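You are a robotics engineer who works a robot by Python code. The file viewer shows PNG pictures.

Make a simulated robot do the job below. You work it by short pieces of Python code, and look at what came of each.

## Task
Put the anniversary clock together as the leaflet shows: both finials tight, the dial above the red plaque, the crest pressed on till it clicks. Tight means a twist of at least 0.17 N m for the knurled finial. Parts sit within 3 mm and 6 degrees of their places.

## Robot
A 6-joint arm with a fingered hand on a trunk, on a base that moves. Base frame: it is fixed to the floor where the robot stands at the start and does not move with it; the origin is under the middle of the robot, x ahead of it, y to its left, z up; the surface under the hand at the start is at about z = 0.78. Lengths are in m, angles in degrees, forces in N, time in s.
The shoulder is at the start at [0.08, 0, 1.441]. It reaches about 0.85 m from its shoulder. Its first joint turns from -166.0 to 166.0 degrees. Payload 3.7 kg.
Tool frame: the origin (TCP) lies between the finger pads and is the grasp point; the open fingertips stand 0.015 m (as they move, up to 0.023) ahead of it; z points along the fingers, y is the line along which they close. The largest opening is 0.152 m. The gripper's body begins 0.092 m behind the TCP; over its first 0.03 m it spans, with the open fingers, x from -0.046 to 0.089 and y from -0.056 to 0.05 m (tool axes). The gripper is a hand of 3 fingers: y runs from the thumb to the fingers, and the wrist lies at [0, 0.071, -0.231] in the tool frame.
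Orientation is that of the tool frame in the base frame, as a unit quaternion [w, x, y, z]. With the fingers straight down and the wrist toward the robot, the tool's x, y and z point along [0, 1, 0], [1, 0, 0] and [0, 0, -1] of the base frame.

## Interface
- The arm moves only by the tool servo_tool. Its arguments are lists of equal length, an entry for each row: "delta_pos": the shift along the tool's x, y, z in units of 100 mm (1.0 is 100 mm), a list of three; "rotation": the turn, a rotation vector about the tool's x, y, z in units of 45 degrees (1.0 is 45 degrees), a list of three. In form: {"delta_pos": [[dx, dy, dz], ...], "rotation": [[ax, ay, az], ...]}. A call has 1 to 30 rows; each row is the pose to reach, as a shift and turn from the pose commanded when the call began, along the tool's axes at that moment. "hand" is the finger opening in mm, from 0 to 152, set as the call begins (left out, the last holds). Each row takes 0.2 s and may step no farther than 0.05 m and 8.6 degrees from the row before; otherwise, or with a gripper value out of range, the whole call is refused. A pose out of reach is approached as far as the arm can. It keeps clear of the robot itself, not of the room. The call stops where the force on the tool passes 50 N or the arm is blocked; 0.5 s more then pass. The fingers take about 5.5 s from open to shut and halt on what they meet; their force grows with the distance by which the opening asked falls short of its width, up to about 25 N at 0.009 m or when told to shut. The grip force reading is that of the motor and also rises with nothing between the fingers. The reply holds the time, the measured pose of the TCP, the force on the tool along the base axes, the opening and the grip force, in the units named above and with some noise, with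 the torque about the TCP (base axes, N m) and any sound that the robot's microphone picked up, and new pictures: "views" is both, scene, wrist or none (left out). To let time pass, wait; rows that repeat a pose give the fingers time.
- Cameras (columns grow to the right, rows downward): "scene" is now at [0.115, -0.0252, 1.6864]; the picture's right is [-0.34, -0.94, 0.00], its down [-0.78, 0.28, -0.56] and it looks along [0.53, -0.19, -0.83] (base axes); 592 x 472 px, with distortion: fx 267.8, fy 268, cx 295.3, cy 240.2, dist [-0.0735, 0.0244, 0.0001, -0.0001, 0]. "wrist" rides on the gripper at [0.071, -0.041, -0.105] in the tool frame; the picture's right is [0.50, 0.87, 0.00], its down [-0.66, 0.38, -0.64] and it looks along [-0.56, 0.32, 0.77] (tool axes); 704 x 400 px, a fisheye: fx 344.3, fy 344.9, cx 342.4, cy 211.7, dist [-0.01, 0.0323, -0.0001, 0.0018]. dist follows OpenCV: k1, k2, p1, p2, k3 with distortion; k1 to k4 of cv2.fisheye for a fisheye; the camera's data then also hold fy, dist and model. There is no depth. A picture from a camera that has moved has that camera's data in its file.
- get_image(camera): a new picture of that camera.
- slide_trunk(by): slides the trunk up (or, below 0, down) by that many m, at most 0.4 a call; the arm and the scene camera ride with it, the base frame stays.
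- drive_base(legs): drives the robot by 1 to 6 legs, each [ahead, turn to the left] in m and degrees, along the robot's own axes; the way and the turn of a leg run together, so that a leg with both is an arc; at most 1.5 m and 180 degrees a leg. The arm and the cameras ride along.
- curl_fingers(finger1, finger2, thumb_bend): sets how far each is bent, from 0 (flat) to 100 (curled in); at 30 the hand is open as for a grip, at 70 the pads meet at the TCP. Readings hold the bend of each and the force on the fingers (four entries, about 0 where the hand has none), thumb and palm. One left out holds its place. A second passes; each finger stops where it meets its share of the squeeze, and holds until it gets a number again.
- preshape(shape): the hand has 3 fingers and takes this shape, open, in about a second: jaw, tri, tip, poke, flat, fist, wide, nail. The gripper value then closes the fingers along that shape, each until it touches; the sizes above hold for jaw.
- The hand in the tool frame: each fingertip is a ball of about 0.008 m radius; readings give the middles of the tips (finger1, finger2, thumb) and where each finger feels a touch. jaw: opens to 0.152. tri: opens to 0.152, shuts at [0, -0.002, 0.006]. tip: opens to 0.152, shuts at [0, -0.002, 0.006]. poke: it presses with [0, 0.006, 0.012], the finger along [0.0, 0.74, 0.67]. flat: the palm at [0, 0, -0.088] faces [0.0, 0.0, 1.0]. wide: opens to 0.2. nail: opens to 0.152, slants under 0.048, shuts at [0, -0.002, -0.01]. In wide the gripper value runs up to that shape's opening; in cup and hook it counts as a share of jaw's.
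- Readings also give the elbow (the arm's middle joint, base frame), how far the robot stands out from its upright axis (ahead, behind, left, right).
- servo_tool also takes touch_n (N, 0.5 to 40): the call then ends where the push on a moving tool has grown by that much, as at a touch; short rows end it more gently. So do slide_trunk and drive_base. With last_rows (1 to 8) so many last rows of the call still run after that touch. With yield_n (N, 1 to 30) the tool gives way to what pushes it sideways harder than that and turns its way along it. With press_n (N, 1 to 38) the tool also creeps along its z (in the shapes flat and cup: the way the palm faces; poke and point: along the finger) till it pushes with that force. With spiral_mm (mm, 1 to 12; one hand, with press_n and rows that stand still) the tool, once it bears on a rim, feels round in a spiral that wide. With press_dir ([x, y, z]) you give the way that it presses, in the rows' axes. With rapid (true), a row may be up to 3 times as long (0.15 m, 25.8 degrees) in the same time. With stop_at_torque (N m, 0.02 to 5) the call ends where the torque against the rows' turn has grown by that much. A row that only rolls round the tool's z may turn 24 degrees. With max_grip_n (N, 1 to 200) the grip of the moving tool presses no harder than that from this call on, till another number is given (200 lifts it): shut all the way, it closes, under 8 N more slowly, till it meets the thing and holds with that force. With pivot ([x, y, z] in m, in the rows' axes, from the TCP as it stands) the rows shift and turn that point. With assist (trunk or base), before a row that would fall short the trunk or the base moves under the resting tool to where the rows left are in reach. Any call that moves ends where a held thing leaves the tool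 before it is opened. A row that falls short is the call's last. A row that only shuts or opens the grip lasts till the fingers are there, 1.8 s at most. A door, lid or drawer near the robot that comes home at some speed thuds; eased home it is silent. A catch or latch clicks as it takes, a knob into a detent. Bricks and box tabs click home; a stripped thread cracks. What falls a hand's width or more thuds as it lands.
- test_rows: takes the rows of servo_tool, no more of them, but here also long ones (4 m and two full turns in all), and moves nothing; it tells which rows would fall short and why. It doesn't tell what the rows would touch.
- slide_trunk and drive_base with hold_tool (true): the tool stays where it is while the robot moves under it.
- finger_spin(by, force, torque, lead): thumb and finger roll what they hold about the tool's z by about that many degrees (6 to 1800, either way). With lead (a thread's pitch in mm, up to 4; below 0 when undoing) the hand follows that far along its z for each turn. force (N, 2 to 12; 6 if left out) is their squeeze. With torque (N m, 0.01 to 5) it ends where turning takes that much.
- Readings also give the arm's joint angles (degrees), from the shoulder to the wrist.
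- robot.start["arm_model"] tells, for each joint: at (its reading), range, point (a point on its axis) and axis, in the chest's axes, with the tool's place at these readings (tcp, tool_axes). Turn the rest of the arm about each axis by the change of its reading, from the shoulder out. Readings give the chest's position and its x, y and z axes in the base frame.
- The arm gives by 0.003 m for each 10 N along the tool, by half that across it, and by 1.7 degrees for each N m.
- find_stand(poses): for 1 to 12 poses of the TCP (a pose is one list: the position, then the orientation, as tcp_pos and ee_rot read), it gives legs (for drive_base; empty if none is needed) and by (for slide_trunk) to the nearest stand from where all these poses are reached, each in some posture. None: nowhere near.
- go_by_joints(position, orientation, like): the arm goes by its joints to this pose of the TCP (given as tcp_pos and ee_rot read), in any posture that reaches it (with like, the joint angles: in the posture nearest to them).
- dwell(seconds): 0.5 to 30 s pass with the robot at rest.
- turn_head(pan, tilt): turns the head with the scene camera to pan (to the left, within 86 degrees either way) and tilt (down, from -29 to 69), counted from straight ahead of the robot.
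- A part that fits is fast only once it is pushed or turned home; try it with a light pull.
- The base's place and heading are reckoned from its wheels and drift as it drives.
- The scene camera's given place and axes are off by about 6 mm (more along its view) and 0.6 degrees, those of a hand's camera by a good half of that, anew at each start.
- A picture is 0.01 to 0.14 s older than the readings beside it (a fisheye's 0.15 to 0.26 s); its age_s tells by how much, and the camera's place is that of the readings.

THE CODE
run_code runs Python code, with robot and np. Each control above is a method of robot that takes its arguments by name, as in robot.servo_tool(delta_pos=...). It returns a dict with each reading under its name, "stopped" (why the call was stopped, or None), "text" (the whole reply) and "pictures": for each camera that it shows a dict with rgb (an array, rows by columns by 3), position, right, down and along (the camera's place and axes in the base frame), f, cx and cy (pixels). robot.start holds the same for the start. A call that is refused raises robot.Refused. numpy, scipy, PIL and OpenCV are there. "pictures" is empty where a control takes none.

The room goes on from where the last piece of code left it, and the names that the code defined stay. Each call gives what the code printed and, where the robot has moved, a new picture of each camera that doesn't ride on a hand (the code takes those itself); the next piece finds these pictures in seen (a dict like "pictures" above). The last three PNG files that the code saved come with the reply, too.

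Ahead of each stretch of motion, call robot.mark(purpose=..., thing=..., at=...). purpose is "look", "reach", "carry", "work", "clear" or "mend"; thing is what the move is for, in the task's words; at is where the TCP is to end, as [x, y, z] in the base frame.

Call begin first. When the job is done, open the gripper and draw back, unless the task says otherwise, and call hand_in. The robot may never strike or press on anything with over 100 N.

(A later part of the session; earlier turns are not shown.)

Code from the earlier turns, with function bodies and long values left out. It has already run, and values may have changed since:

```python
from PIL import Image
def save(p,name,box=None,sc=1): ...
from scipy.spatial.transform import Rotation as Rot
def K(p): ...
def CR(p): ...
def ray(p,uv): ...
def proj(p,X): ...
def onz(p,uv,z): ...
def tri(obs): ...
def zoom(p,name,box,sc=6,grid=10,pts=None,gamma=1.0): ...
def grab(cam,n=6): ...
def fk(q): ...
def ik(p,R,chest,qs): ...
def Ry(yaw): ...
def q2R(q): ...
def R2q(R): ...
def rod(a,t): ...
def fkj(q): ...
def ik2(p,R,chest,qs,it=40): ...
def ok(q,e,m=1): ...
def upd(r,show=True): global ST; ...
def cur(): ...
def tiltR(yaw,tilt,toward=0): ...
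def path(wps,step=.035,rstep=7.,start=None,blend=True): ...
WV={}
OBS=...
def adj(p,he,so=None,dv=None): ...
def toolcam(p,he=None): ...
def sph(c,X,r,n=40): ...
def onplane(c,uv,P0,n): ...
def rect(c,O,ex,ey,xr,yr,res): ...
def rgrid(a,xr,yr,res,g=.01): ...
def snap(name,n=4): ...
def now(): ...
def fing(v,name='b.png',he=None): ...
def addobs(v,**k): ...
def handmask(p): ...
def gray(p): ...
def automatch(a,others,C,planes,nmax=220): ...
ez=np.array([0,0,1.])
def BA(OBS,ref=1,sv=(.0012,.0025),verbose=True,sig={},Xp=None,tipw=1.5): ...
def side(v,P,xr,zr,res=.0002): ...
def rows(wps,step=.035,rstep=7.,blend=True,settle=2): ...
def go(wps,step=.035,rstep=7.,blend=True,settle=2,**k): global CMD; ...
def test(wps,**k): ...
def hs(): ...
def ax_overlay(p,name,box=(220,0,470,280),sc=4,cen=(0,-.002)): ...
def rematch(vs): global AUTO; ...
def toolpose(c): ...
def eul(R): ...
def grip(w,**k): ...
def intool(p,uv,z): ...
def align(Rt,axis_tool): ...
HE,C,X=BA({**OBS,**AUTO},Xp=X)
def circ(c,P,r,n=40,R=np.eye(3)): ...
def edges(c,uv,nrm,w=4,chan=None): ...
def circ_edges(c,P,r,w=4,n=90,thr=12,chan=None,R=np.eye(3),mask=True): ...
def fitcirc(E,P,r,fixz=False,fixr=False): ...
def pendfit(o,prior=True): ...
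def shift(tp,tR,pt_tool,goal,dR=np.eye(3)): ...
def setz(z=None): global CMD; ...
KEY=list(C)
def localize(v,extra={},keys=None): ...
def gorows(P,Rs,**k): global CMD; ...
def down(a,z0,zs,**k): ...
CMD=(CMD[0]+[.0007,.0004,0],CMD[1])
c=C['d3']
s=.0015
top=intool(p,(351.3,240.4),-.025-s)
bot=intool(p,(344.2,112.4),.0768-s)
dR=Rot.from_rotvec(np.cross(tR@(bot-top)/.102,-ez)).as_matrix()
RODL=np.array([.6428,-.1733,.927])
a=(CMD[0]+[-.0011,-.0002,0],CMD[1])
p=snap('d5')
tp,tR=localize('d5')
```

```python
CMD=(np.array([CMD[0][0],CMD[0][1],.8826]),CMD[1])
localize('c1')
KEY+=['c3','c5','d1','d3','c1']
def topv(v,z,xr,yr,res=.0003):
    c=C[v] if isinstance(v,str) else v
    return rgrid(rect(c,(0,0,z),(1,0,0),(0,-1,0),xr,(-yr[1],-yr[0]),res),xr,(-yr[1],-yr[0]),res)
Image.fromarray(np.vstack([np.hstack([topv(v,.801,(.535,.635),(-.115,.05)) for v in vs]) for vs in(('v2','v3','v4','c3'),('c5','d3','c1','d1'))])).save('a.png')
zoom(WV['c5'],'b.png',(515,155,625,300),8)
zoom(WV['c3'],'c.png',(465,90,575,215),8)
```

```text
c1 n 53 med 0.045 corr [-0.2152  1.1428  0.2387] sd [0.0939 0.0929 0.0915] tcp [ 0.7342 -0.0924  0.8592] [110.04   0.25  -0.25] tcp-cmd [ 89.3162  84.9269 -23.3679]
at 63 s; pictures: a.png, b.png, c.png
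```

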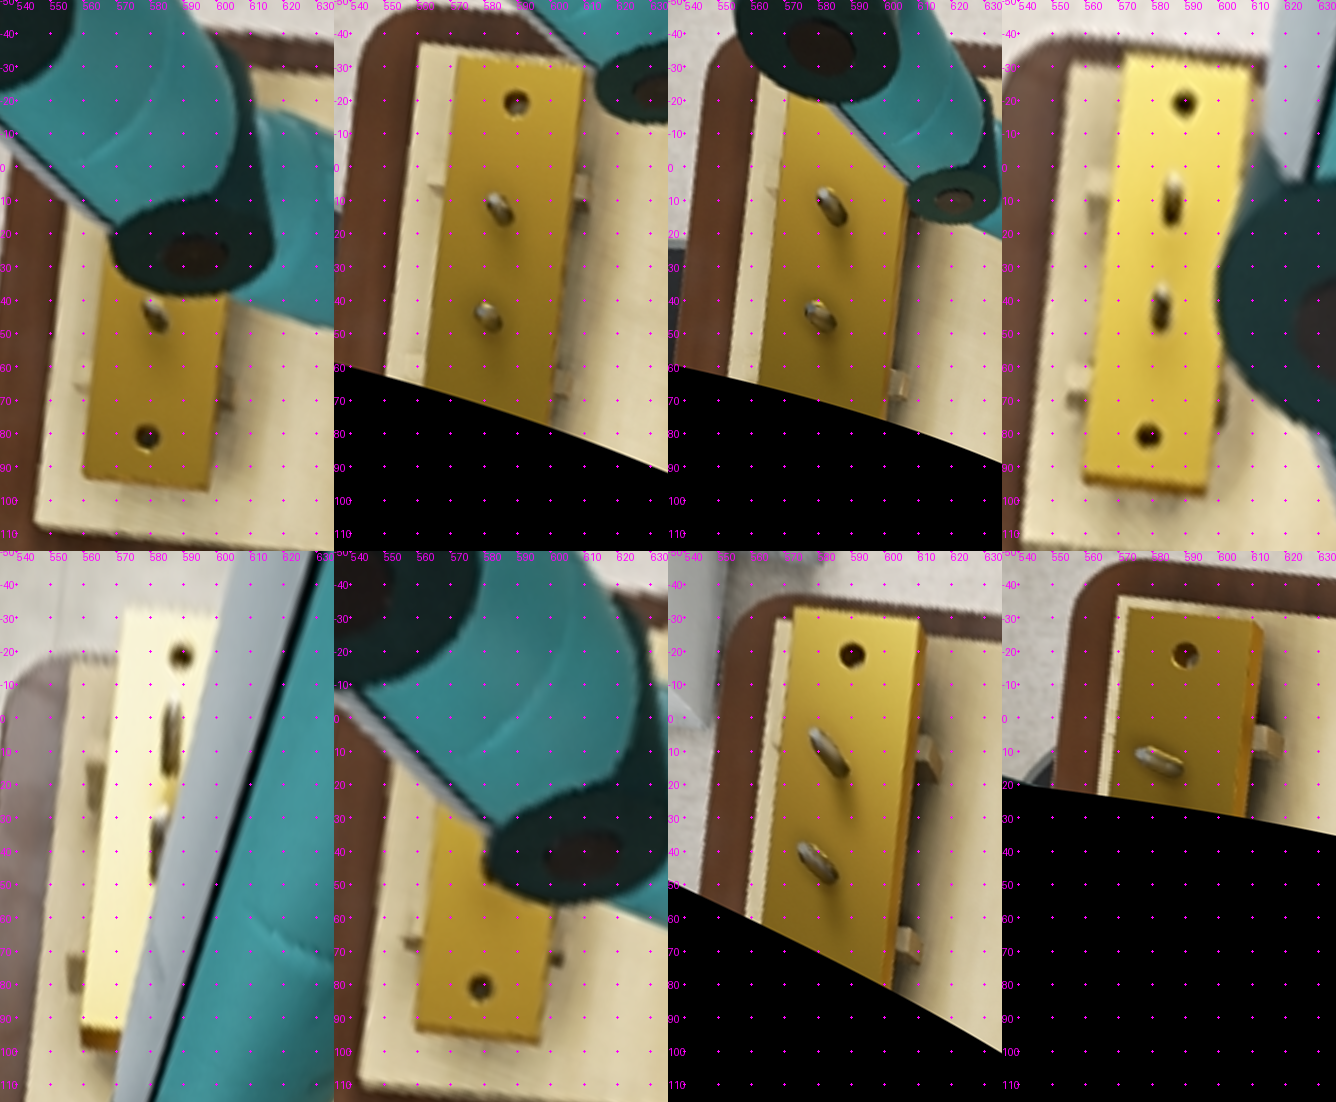

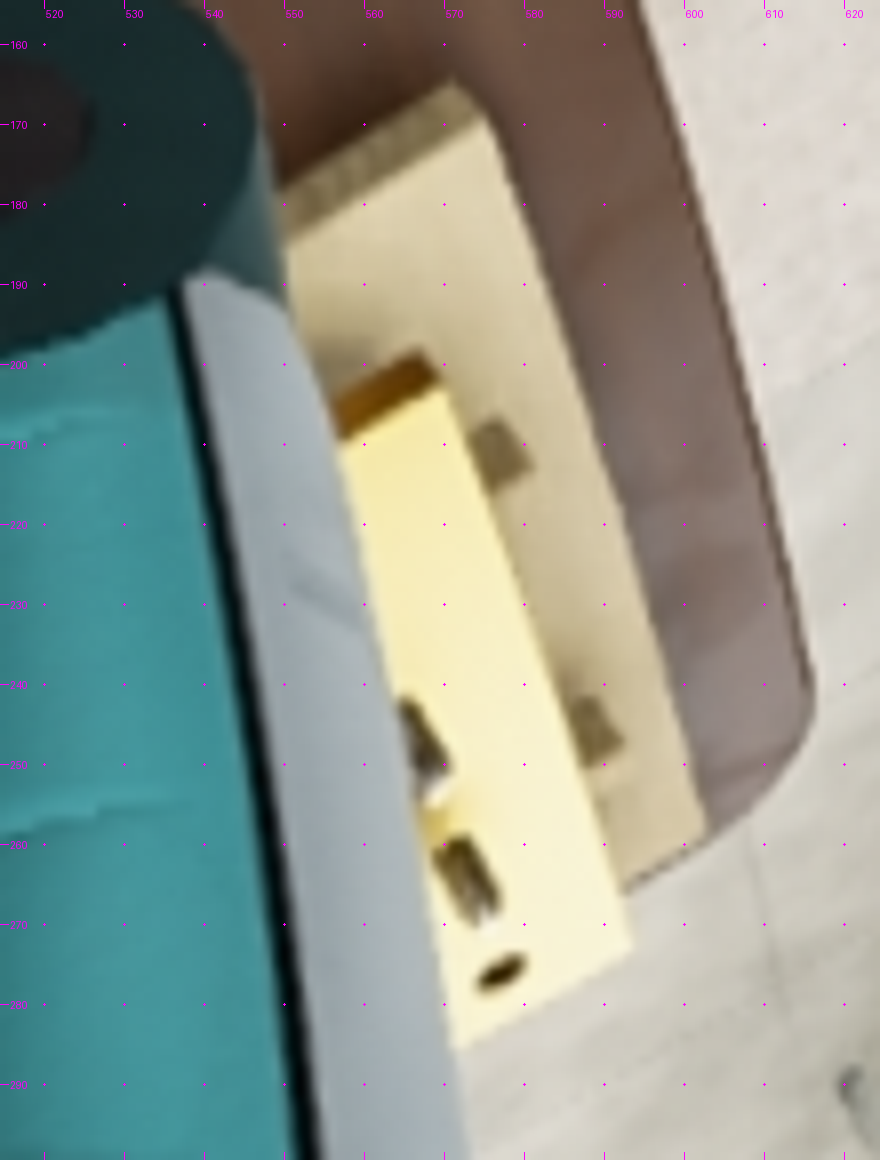

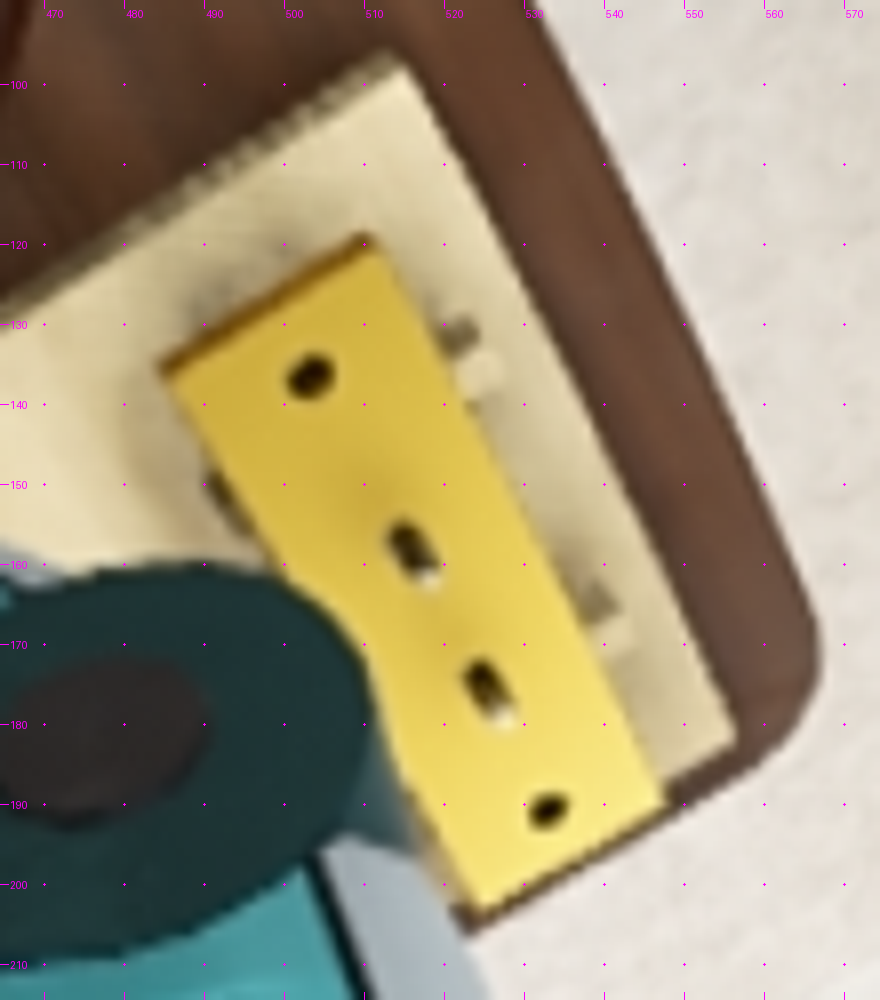

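```python
robot.mark(purpose='clear',thing='column',at=[.644,-.177,.96])
r=upd(robot.curl_fingers(finger1=56,finger2=45,thumb_bend=45));hs()
p=snap('d6');save(p,'b.png',None,2)
Image.fromarray(np.hstack([topv(v,.796,(.535,.635),(-.115,.05)) for v in('v4','c3','d3','c1')])).save('a.png')
```

```text
t 64.8 p [0.6456, -0.1779, 0.8845] yaw/tilt [128.1   0.6   0.8] F [-0.1, 0.7, -0.8] T [-0.02, 0.0, -0.03] w 0.0414 gf 0.0 q [19.9, 12.3, 0.0, 85.2, -21.7, -64.6, -144.4] chz 1.4411  
    mean force : [0.07, -0.13, 0.16]
tips [[0.0253, 0.0149, 0.0056], [-0.0287, 0.0169, 0.0073], [0.0002, -0.0362, 0.0077]] ff [0.0, 0.0, 0.0, 0.0, 0.0, 0.1] bend [59.0, 56.0, 57.0]
d6 tcp(cam) [ 0.6444 -0.1787  0.8835] [128.18   0.59   0.7 ]
at 65 s; pictures: scene, b.png, a.png
```

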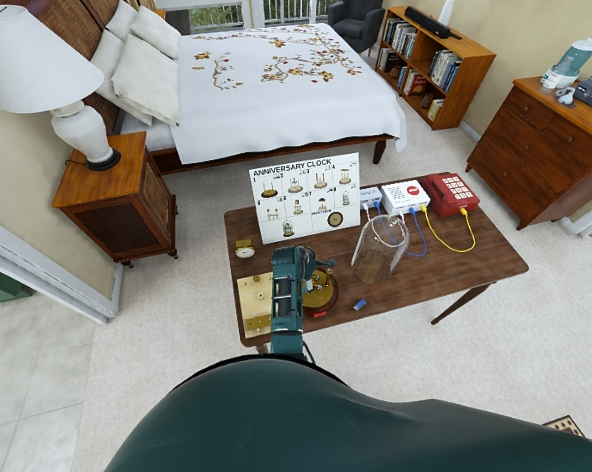

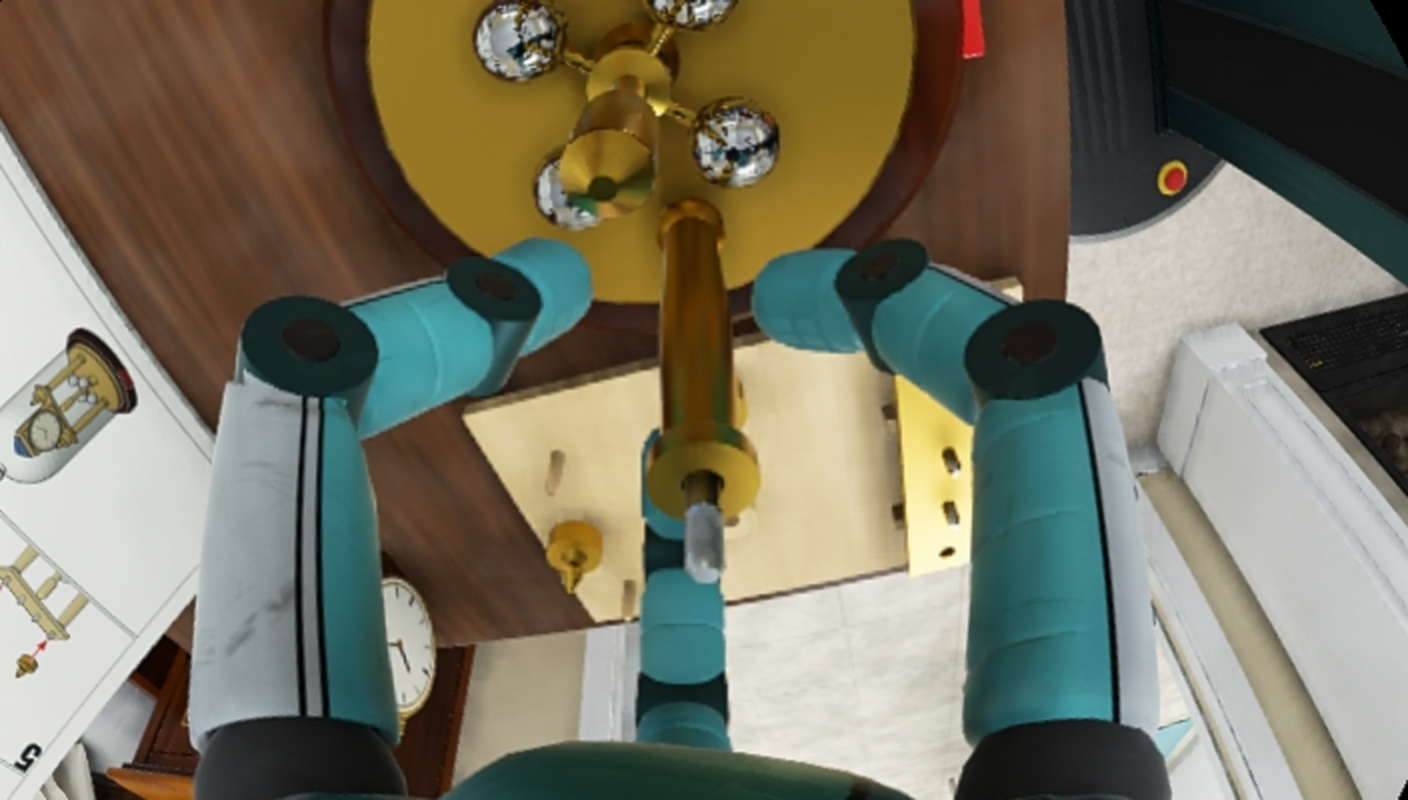

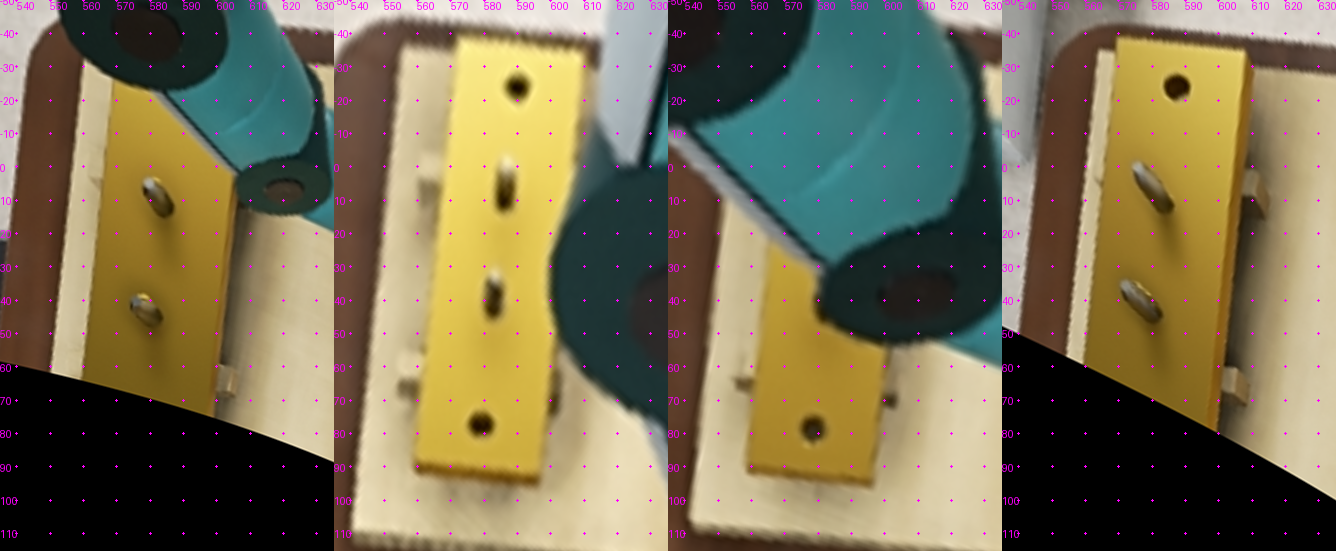

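```python
PC=np.array([.5844,-.0308,.801]);def_n=lambda a:np.array([np.cos(np.radians(a)),np.sin(np.radians(a)),0])
g=PC+def_n(-6.3)*.003
robot.mark(purpose='reach',thing='plate',at=[g[0],g[1],.805])
W=[(CMD[0]+[0,0,.05],None),((.64,-.165,.96),126),((.60,-.06,.945),116),(g+[0,0,.08],113.7),(g+[0,0,.028],None)]
if test(W):
    r=go(W,step=.028);hs()
    p=snap('e1');save(p,'b.png',None,2);tp,tR=localize('e1')
    def relplate(P): P=np.array(P)-PC;return np.c_[P@def_n(83.7),P@def_n(-6.3),P[:,2]]
    print(relplate(tp+p['tips']@tR.T))
    ax_overlay(p,'a.png',(150,20,530,300),4)
```

```text
every row is in reach
t 67.9 p [0.5872, -0.0324, 0.8287] yaw/tilt [113.8   0.2  -0.3] F [0.5, 0.7, 0.6] T [-0.01, 0.01, 0.01] w 0.0637 gf 0.1 q [-6.4, 1.9, 0.0, 86.4, -39.3, -77.7, -102.5] chz 1.4411  
    joints allow a turn about the tool's z of : [70.0, -50.0]
  cmd [ 0.5874 -0.0311  0.829 ] read-cmd [-0.1819 -1.2708 -0.3   ] cam-cmd [-1.6223 -0.164  -0.8534]
tips [[0.0301, 0.0167, 0.0058], [-0.0477, 0.0279, 0.0063], [0.0003, -0.0553, 0.0061]] ff [0.0, 0.0, 0.1, 0.0, 0.1, 0.0] bend [56.0, 45.0, 45.0]
e1 tcp(cam) [ 0.5858 -0.0313  0.8281] [113.66   0.16  -0.45]
e1 n 111 med 0.044 corr [0.89   1.5106 2.2194] sd [0.4375 0.1741 0.4319] tcp [ 0.5864 -0.0294  0.8305] [113.9    0.14  -0.33] tcp-cmd [-0.944   1.7651  1.5142]
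[[ 0.0009 -0.0326  0.0238]
 [ 0.0497  0.029   0.0229]
 [-0.0463  0.0294  0.0237]]
at 68 s; pictures: scene, b.png, a.png
```

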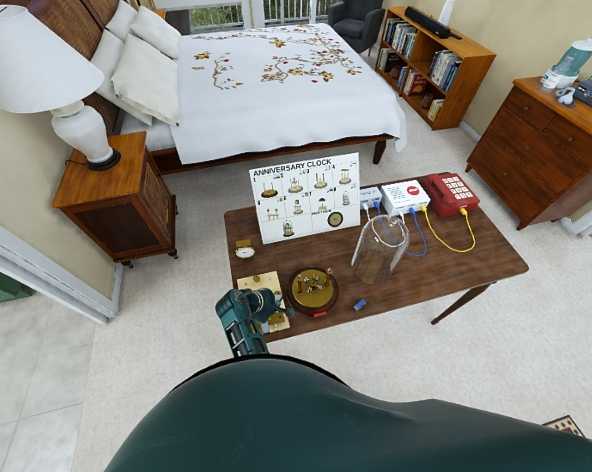

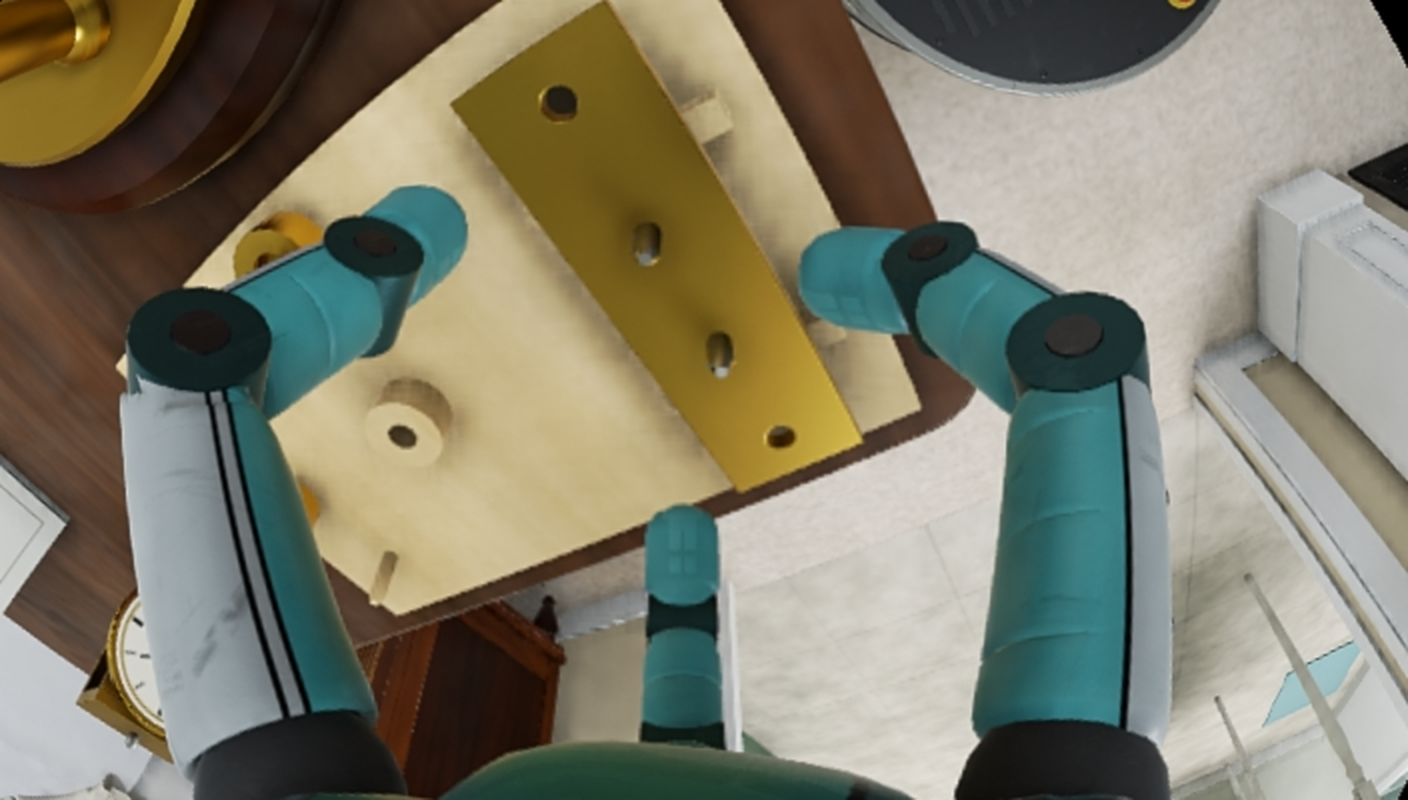

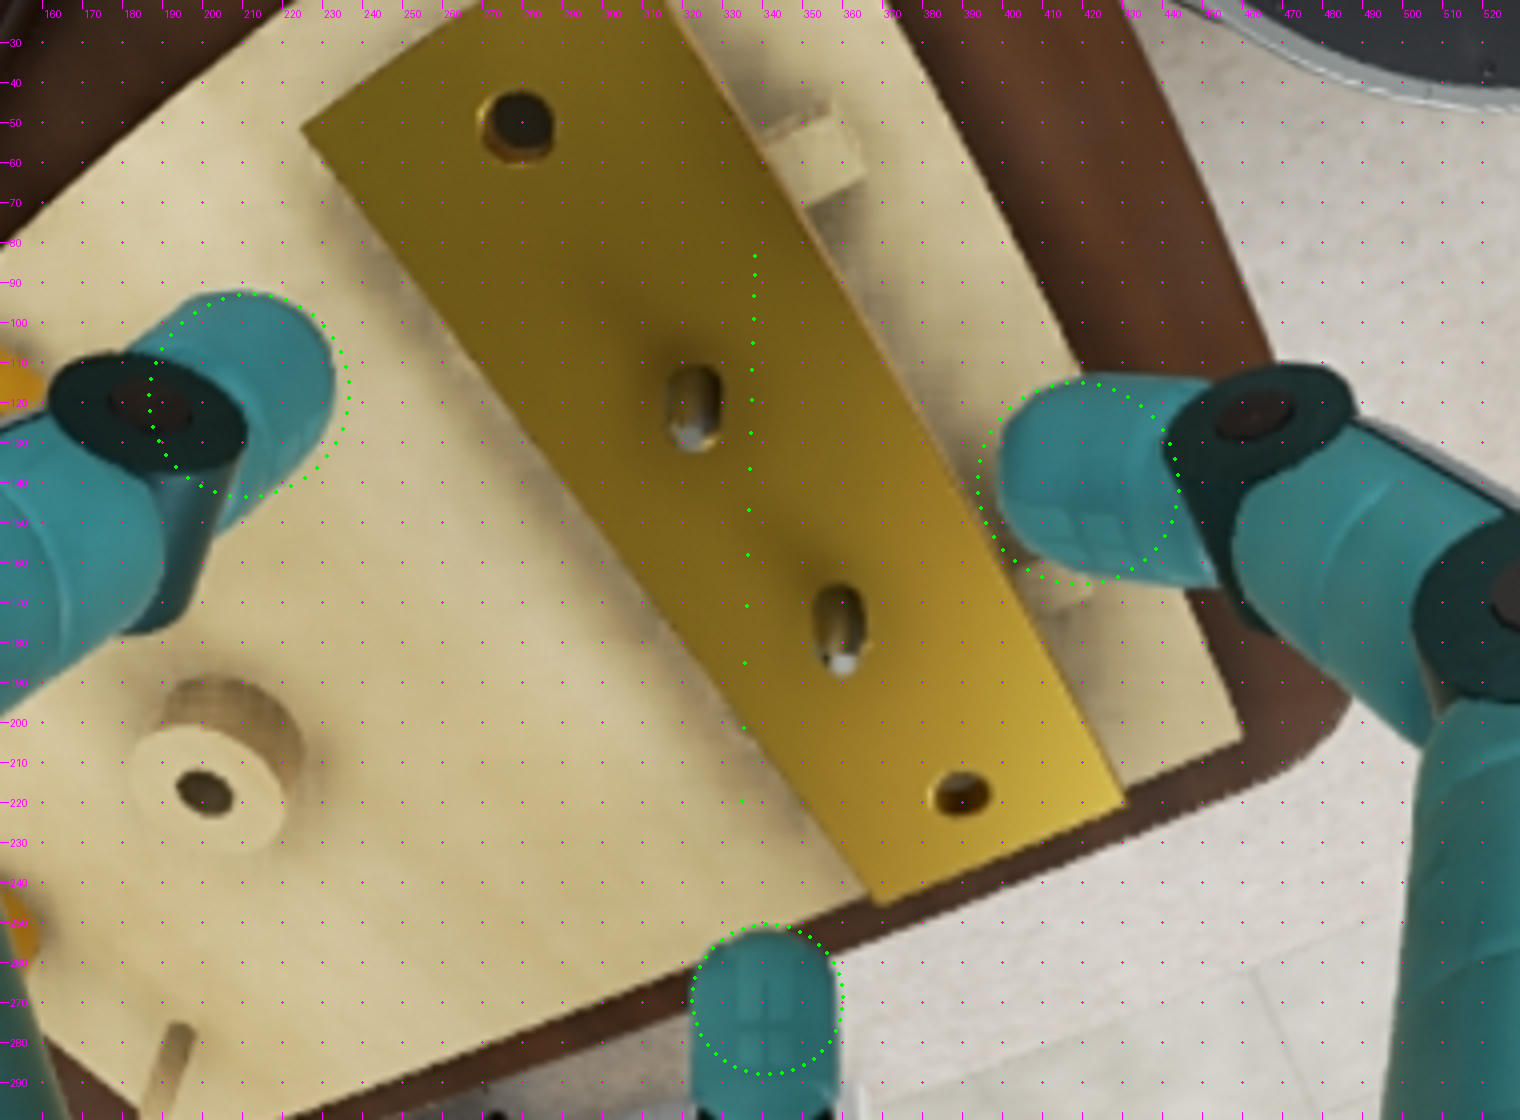

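```python
c=C['e1'];uv=[(278.8,51.5),(389.4,217.8),(224.5,51.3),(431,220.3),(369,246.3)]
for z in(.801,.802,.803):print(z,relplate(onz(c,uv,z)).ravel()*1e3)
addobs('e1',hR=uv[0],hL=uv[1],cRF=uv[2],cLN=uv[3],cLF=uv[4],pinR=(322.3,128.7),pinL=(360.1,185.3))
addobs('v2',hR=(461,69.3),cRF=(437,58));addobs('v3',hL=(478.2,116.4),cLN=(501.6,124.5),cLF=(458,135.6),pinR=(469.5,37),pinL=(477.7,80.3));addobs('c3',hR=(503.3,136.5),hL=(533,190.7),cLN=(547.7,189.5),cLF=(524.5,203.3),pinR=(518.5,162),pinL=(527.8,179))
for n in('hR','hL','cRF','cLN','cLF','pinR','pinL'):
    P,e=tri([(C[v],u) for v,u in OBS[n].items()]);X[n]=P;print(n,P,relplate([P])*1e3,e)
print('rail',relplate(onz(c,[(360,47.5),(367,62),(340,56.5),(350,71)],.7965))*1e3)
```

```text
0.801 [-50.4566   0.2557   0.      49.6372  -0.1581   0.     -63.3479  18.9326   0.      62.7009 -19.2348   0.      63.1964  18.8142   0.    ]
0.802 [-50.5595  -0.0149   1.      48.8044  -0.4257   1.     -63.3568  18.5258   1.      61.7728 -19.3632   1.      62.2646  18.4083   1.    ]
0.803 [-50.6624  -0.2855   2.      47.9715  -0.6933   2.     -63.3656  18.119    2.      60.8446 -19.4917   2.      61.3329  18.0023   2.    ]
hR [ 0.579 -0.081  0.801] [[-50.5159   0.1492  -0.0397]] [array([ 0.2, -0.3]), array([0.1, 0.1]), array([-0.1,  0.1])]
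hL [0.5896 0.0188 0.8009] [[49.8611 -0.2252 -0.1188]] [array([0.3, 0.1]), array([-0.1, -0.2]), array([-0. ,  0.1])]
cRF [ 0.597  -0.0963  0.7985] [[-63.7123  19.744   -2.5264]] [array([-0.1, -1. ]), array([-0.1,  0.5])]
cLN [0.572  0.0328 0.8014] [[ 61.8815 -19.3455   0.4272]] [array([-0.2, -0.6]), array([0.2, 0.1]), array([-0. ,  0.2])]
cLF [0.6096 0.029  0.8015] [[62.2158 18.4731  0.4634]] [array([-0.2, -0.7]), array([0.1, 0.1]), array([0. , 0.2])]
pinR [ 0.5826 -0.0469  0.813 ] [[-16.1995   0.0067  11.9967]] [array([-0.,  0.]), array([0.7, 0.2]), array([-0.4, -0. ])]
pinL [ 0.5858 -0.0154  0.8133] [[15.4094 -0.3085 12.2647]] [array([ 0.2, -0.6]), array([0.2, 0. ]), array([-0.2,  0.2])]
rail [[-34.3542 -27.9034  -4.5   ]
 [-27.44   -27.4181  -4.5   ]
 [-34.9673 -18.8948  -4.5   ]
 [-27.3766 -19.3316  -4.5   ]]
at 68 s; pictures: none, as the robot has not moved
```

```python
r=go([(CMD[0]+[.0004,-.0014,-.026],None)],step=.012,touch_n=4,settle=1)
assert not r['stopped']
r=upd(robot.curl_fingers(finger1=66,finger2=49,thumb_bend=49));hs()
p=snap('e2');ax_overlay(p,'a.png',(150,20,530,320),4);tp,tR=localize('e2');print(relplate(tp+p['tips']@tR.T)*1e3)
```

```text
t 69.5 p [0.5885, -0.0344, 0.8041] yaw/tilt [113.8   0.1  -0.2] F [-0.8, 0.5, 2.9] T [0.08, -0.11, 0.01] w 0.0637 gf 0.6 q [-6.0, 2.9, 0.0, 79.7, -40.1, -73.0, -99.0] chz 1.4412  
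    touch : [None, [-0.049, 0.0298, 0.0154], None]
    joints allow a turn about the tool's z of : [290.0, -50.0]
  cmd [ 0.5878 -0.0325  0.803 ] read-cmd [ 0.7181 -1.8708  1.1   ] cam-cmd [-0.3977 -1.1334  0.9475]
t 70.8 p [0.5883, -0.034, 0.8074] yaw/tilt [113.8   0.5  -0.3] F [-2.7, 0.4, 7.8] T [0.04, 0.31, 0.01] w 0.0544 gf 4.4 q [-6.0, 3.1, 0.0, 79.9, -39.9, -73.7, -99.6] chz 1.4424  
    mean force : [-0.95, 0.5, 4.19]
    touch : [[0.0265, 0.0171, 0.0182], None, [0.0068, -0.0448, 0.007]]
tips [[0.027, 0.0145, 0.0093], [-0.0427, 0.0246, 0.0068], [0.0001, -0.0493, 0.0063]] ff [8.0, 0.0, 0.1, 0.0, 0.4, 0.0] bend [57.0, 49.0, 49.0]
e2 tcp(cam) [ 0.5862 -0.0332  0.8054] [113.71   0.56  -0.39]
e2 n 96 med 0.043 corr [ 0.616   1.025  -1.7493] sd [0.4702 0.1695 0.2471] tcp [ 0.5869 -0.0318  0.8039] [113.92   0.37  -0.26] tcp-cmd [-0.871   0.723   0.9177]
[[ -1.8346 -28.0779  -6.1927]
 [ 41.9887  27.0774  -4.2533]
 [-43.4066  27.2981  -3.307 ]]
at 71 s; pictures: scene, a.png
```

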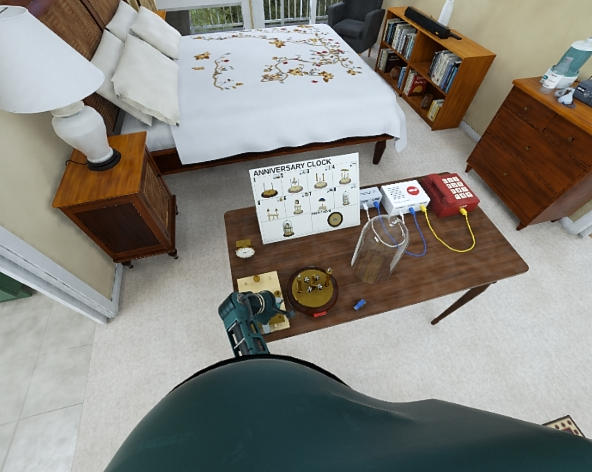

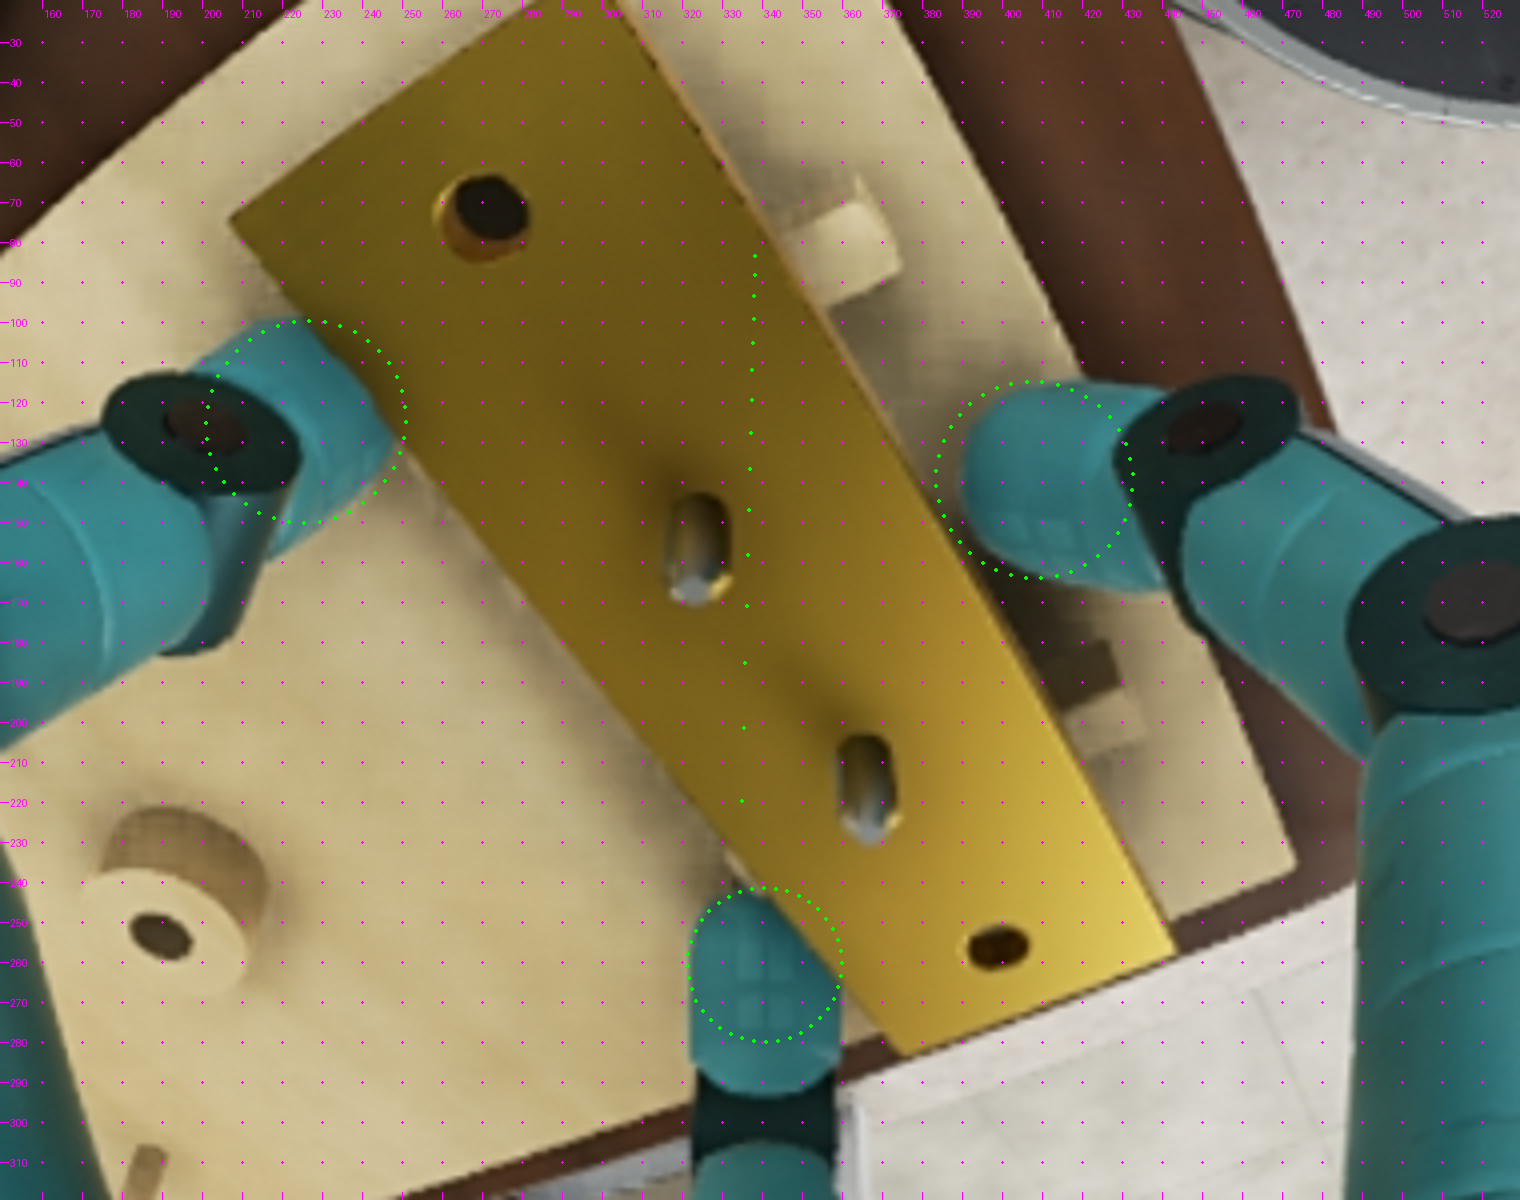

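```python
r=go([(CMD[0]+[0,0,.0025],None)],settle=3);hs()
p=snap('e3');ax_overlay(p,'a.png',(150,20,530,320),4);tp,tR=localize('e3');print(relplate(tp+p['tips']@tR.T)*1e3)
```

```text
t 72.1 p [0.5882, -0.035, 0.8063] yaw/tilt [113.8   0.3  -0.4] F [-1.7, 0.7, 4.9] T [0.06, 0.12, -0.04] w 0.0531 gf 2.9 q [-5.9, 3.0, 0.0, 80.3, -39.9, -73.8, -99.8] chz 1.442  
    mean force : [-1.71, 0.81, 3.94]
    touch : [[0.0239, 0.0156, 0.0181], None, None]
    joints allow a turn about the tool's z of : [290.0, -50.0]
  cmd [ 0.5878 -0.0325  0.8055] read-cmd [ 0.4181 -2.4708  0.8   ] cam-cmd [-0.4444 -1.2782  1.523 ]
tips [[0.0259, 0.0148, 0.0099], [-0.0419, 0.0241, 0.006], [-0.0006, -0.0482, 0.0066]] ff [5.2, 0.0, 0.0, 0.0, 0.0, 0.0] bend [58.0, 49.0, 49.0]
e3 tcp(cam) [ 0.5873 -0.0338  0.807 ] [113.77   0.38  -0.4 ]
e3 n 101 med 0.043 corr [-0.3024  1.3338 -1.5263] sd [0.467  0.1638 0.2432] tcp [ 0.5869 -0.0322  0.8056] [113.9    0.36  -0.29] tcp-cmd [-0.8506  0.3686  0.1315]
[[ -1.3687 -27.2199  -5.0974]
 [ 40.7971  26.7184  -1.7429]
 [-42.4668  27.3943  -1.8743]]
at 72 s; pictures: scene, a.png
```

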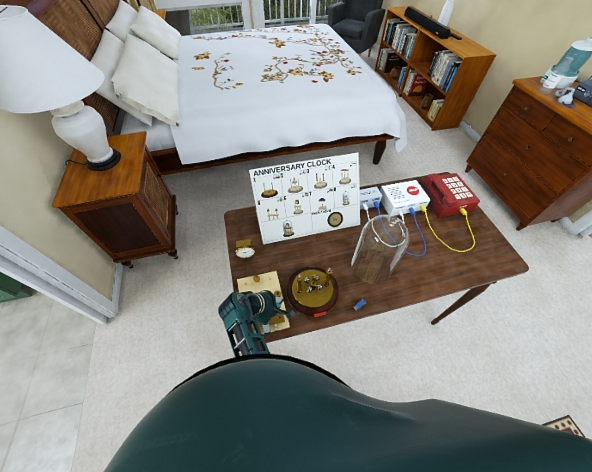

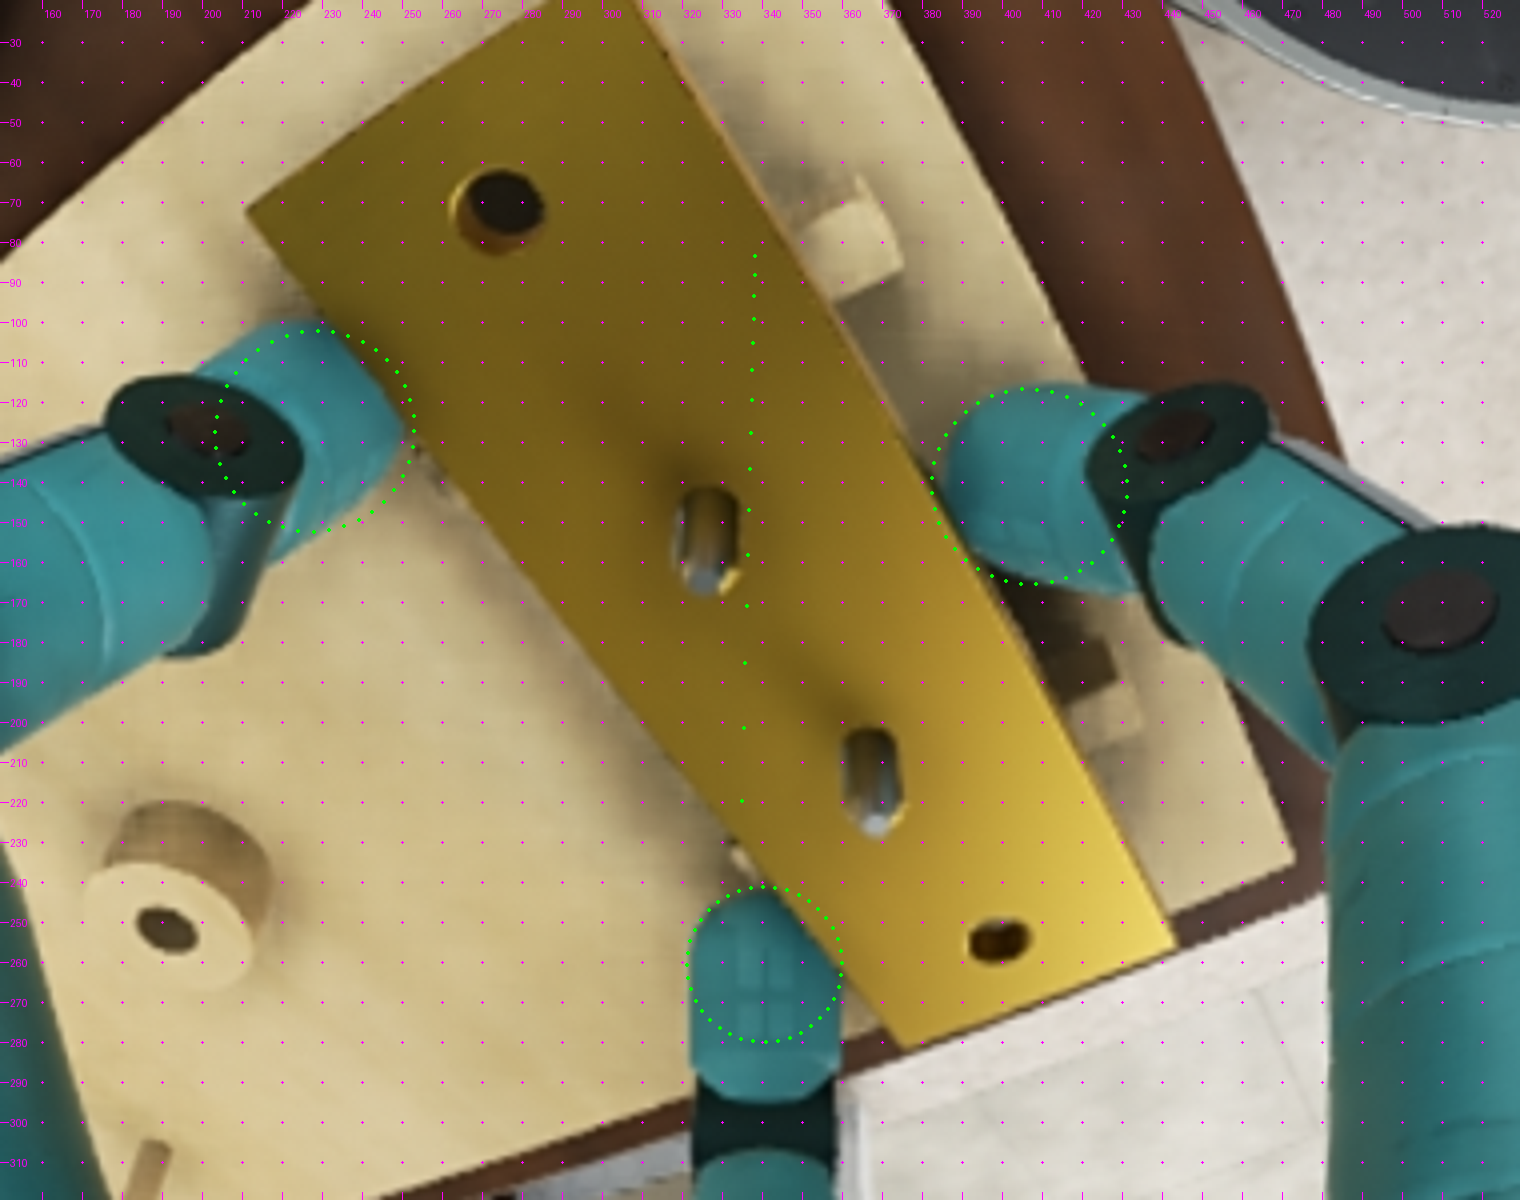

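```python
r=upd(robot.curl_fingers(finger1=60));hs()
p=snap('e4');ax_overlay(p,'a.png',(150,20,530,320),4)
```

```text
t 73.4 p [0.5876, -0.0347, 0.8057] yaw/tilt [113.8   0.3  -0.4] F [-1.5, 0.7, 0.4] T [-0.03, -0.02, -0.01] w 0.053 gf 0.7 q [-6.0, 2.9, 0.0, 80.1, -40.1, -73.4, -99.4] chz 1.4418  
    mean force : [-0.53, 0.35, 1.06]
    touch : [[0.0191, 0.011, 0.0069], None, None]
tips [[0.0251, 0.0156, 0.006], [-0.0419, 0.0241, 0.006], [-0.0006, -0.0482, 0.0066]] ff [1.0, 0.0, 0.0, 0.0, 0.1, 0.0] bend [59.0, 49.0, 49.0]
e4 tcp(cam) [ 0.5878 -0.0339  0.805 ] [113.87   0.16  -0.43]
at 73 s; pictures: scene, a.png
```

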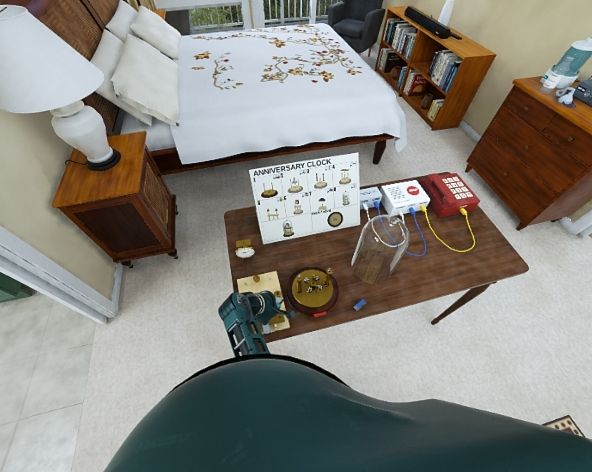

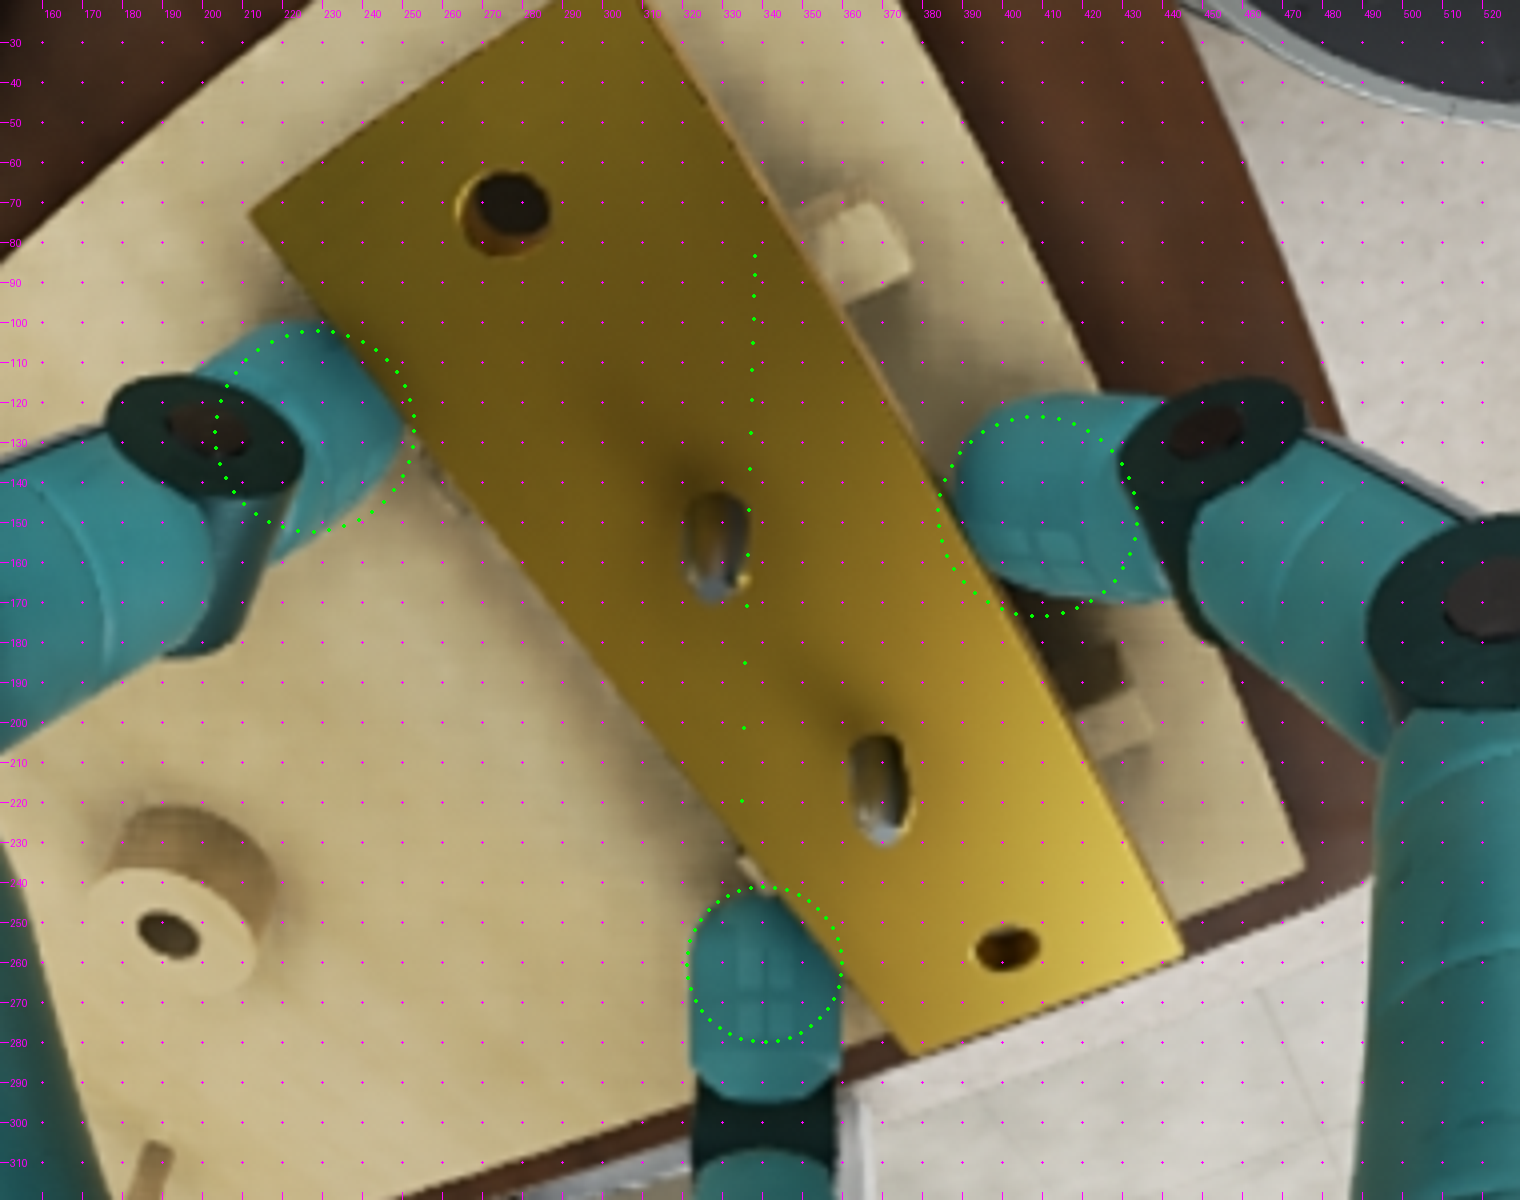

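```python
r=upd(robot.curl_fingers(finger1=64));hs()
p=snap('e5');ax_overlay(p,'a.png',(150,20,530,320),4)
```

```text
t 74.3 p [0.5896, -0.0346, 0.8073] yaw/tilt [113.8   0.2  -0.4] F [-0.9, 0.6, 2.6] T [0.05, 0.13, 0.0] w 0.0511 gf 3.6 q [-5.9, 2.9, 0.0, 80.2, -40.0, -73.6, -99.6] chz 1.4418  
    mean force : [-1.14, 0.02, 1.34]
    touch : [[0.0201, 0.0138, 0.0128], [-0.0344, 0.0277, 0.0072], [0.0053, -0.0441, 0.0061]]
tips [[0.0238, 0.0141, 0.0091], [-0.0419, 0.0241, 0.006], [-0.0006, -0.0482, 0.0066]] ff [5.3, 1.1, 0.0, 0.0, 1.2, 0.0] bend [59.0, 49.0, 49.0]
e5 tcp(cam) [ 0.5884 -0.0343  0.8067] [113.89   0.3   -0.37]
at 74 s; pictures: scene, a.png
```

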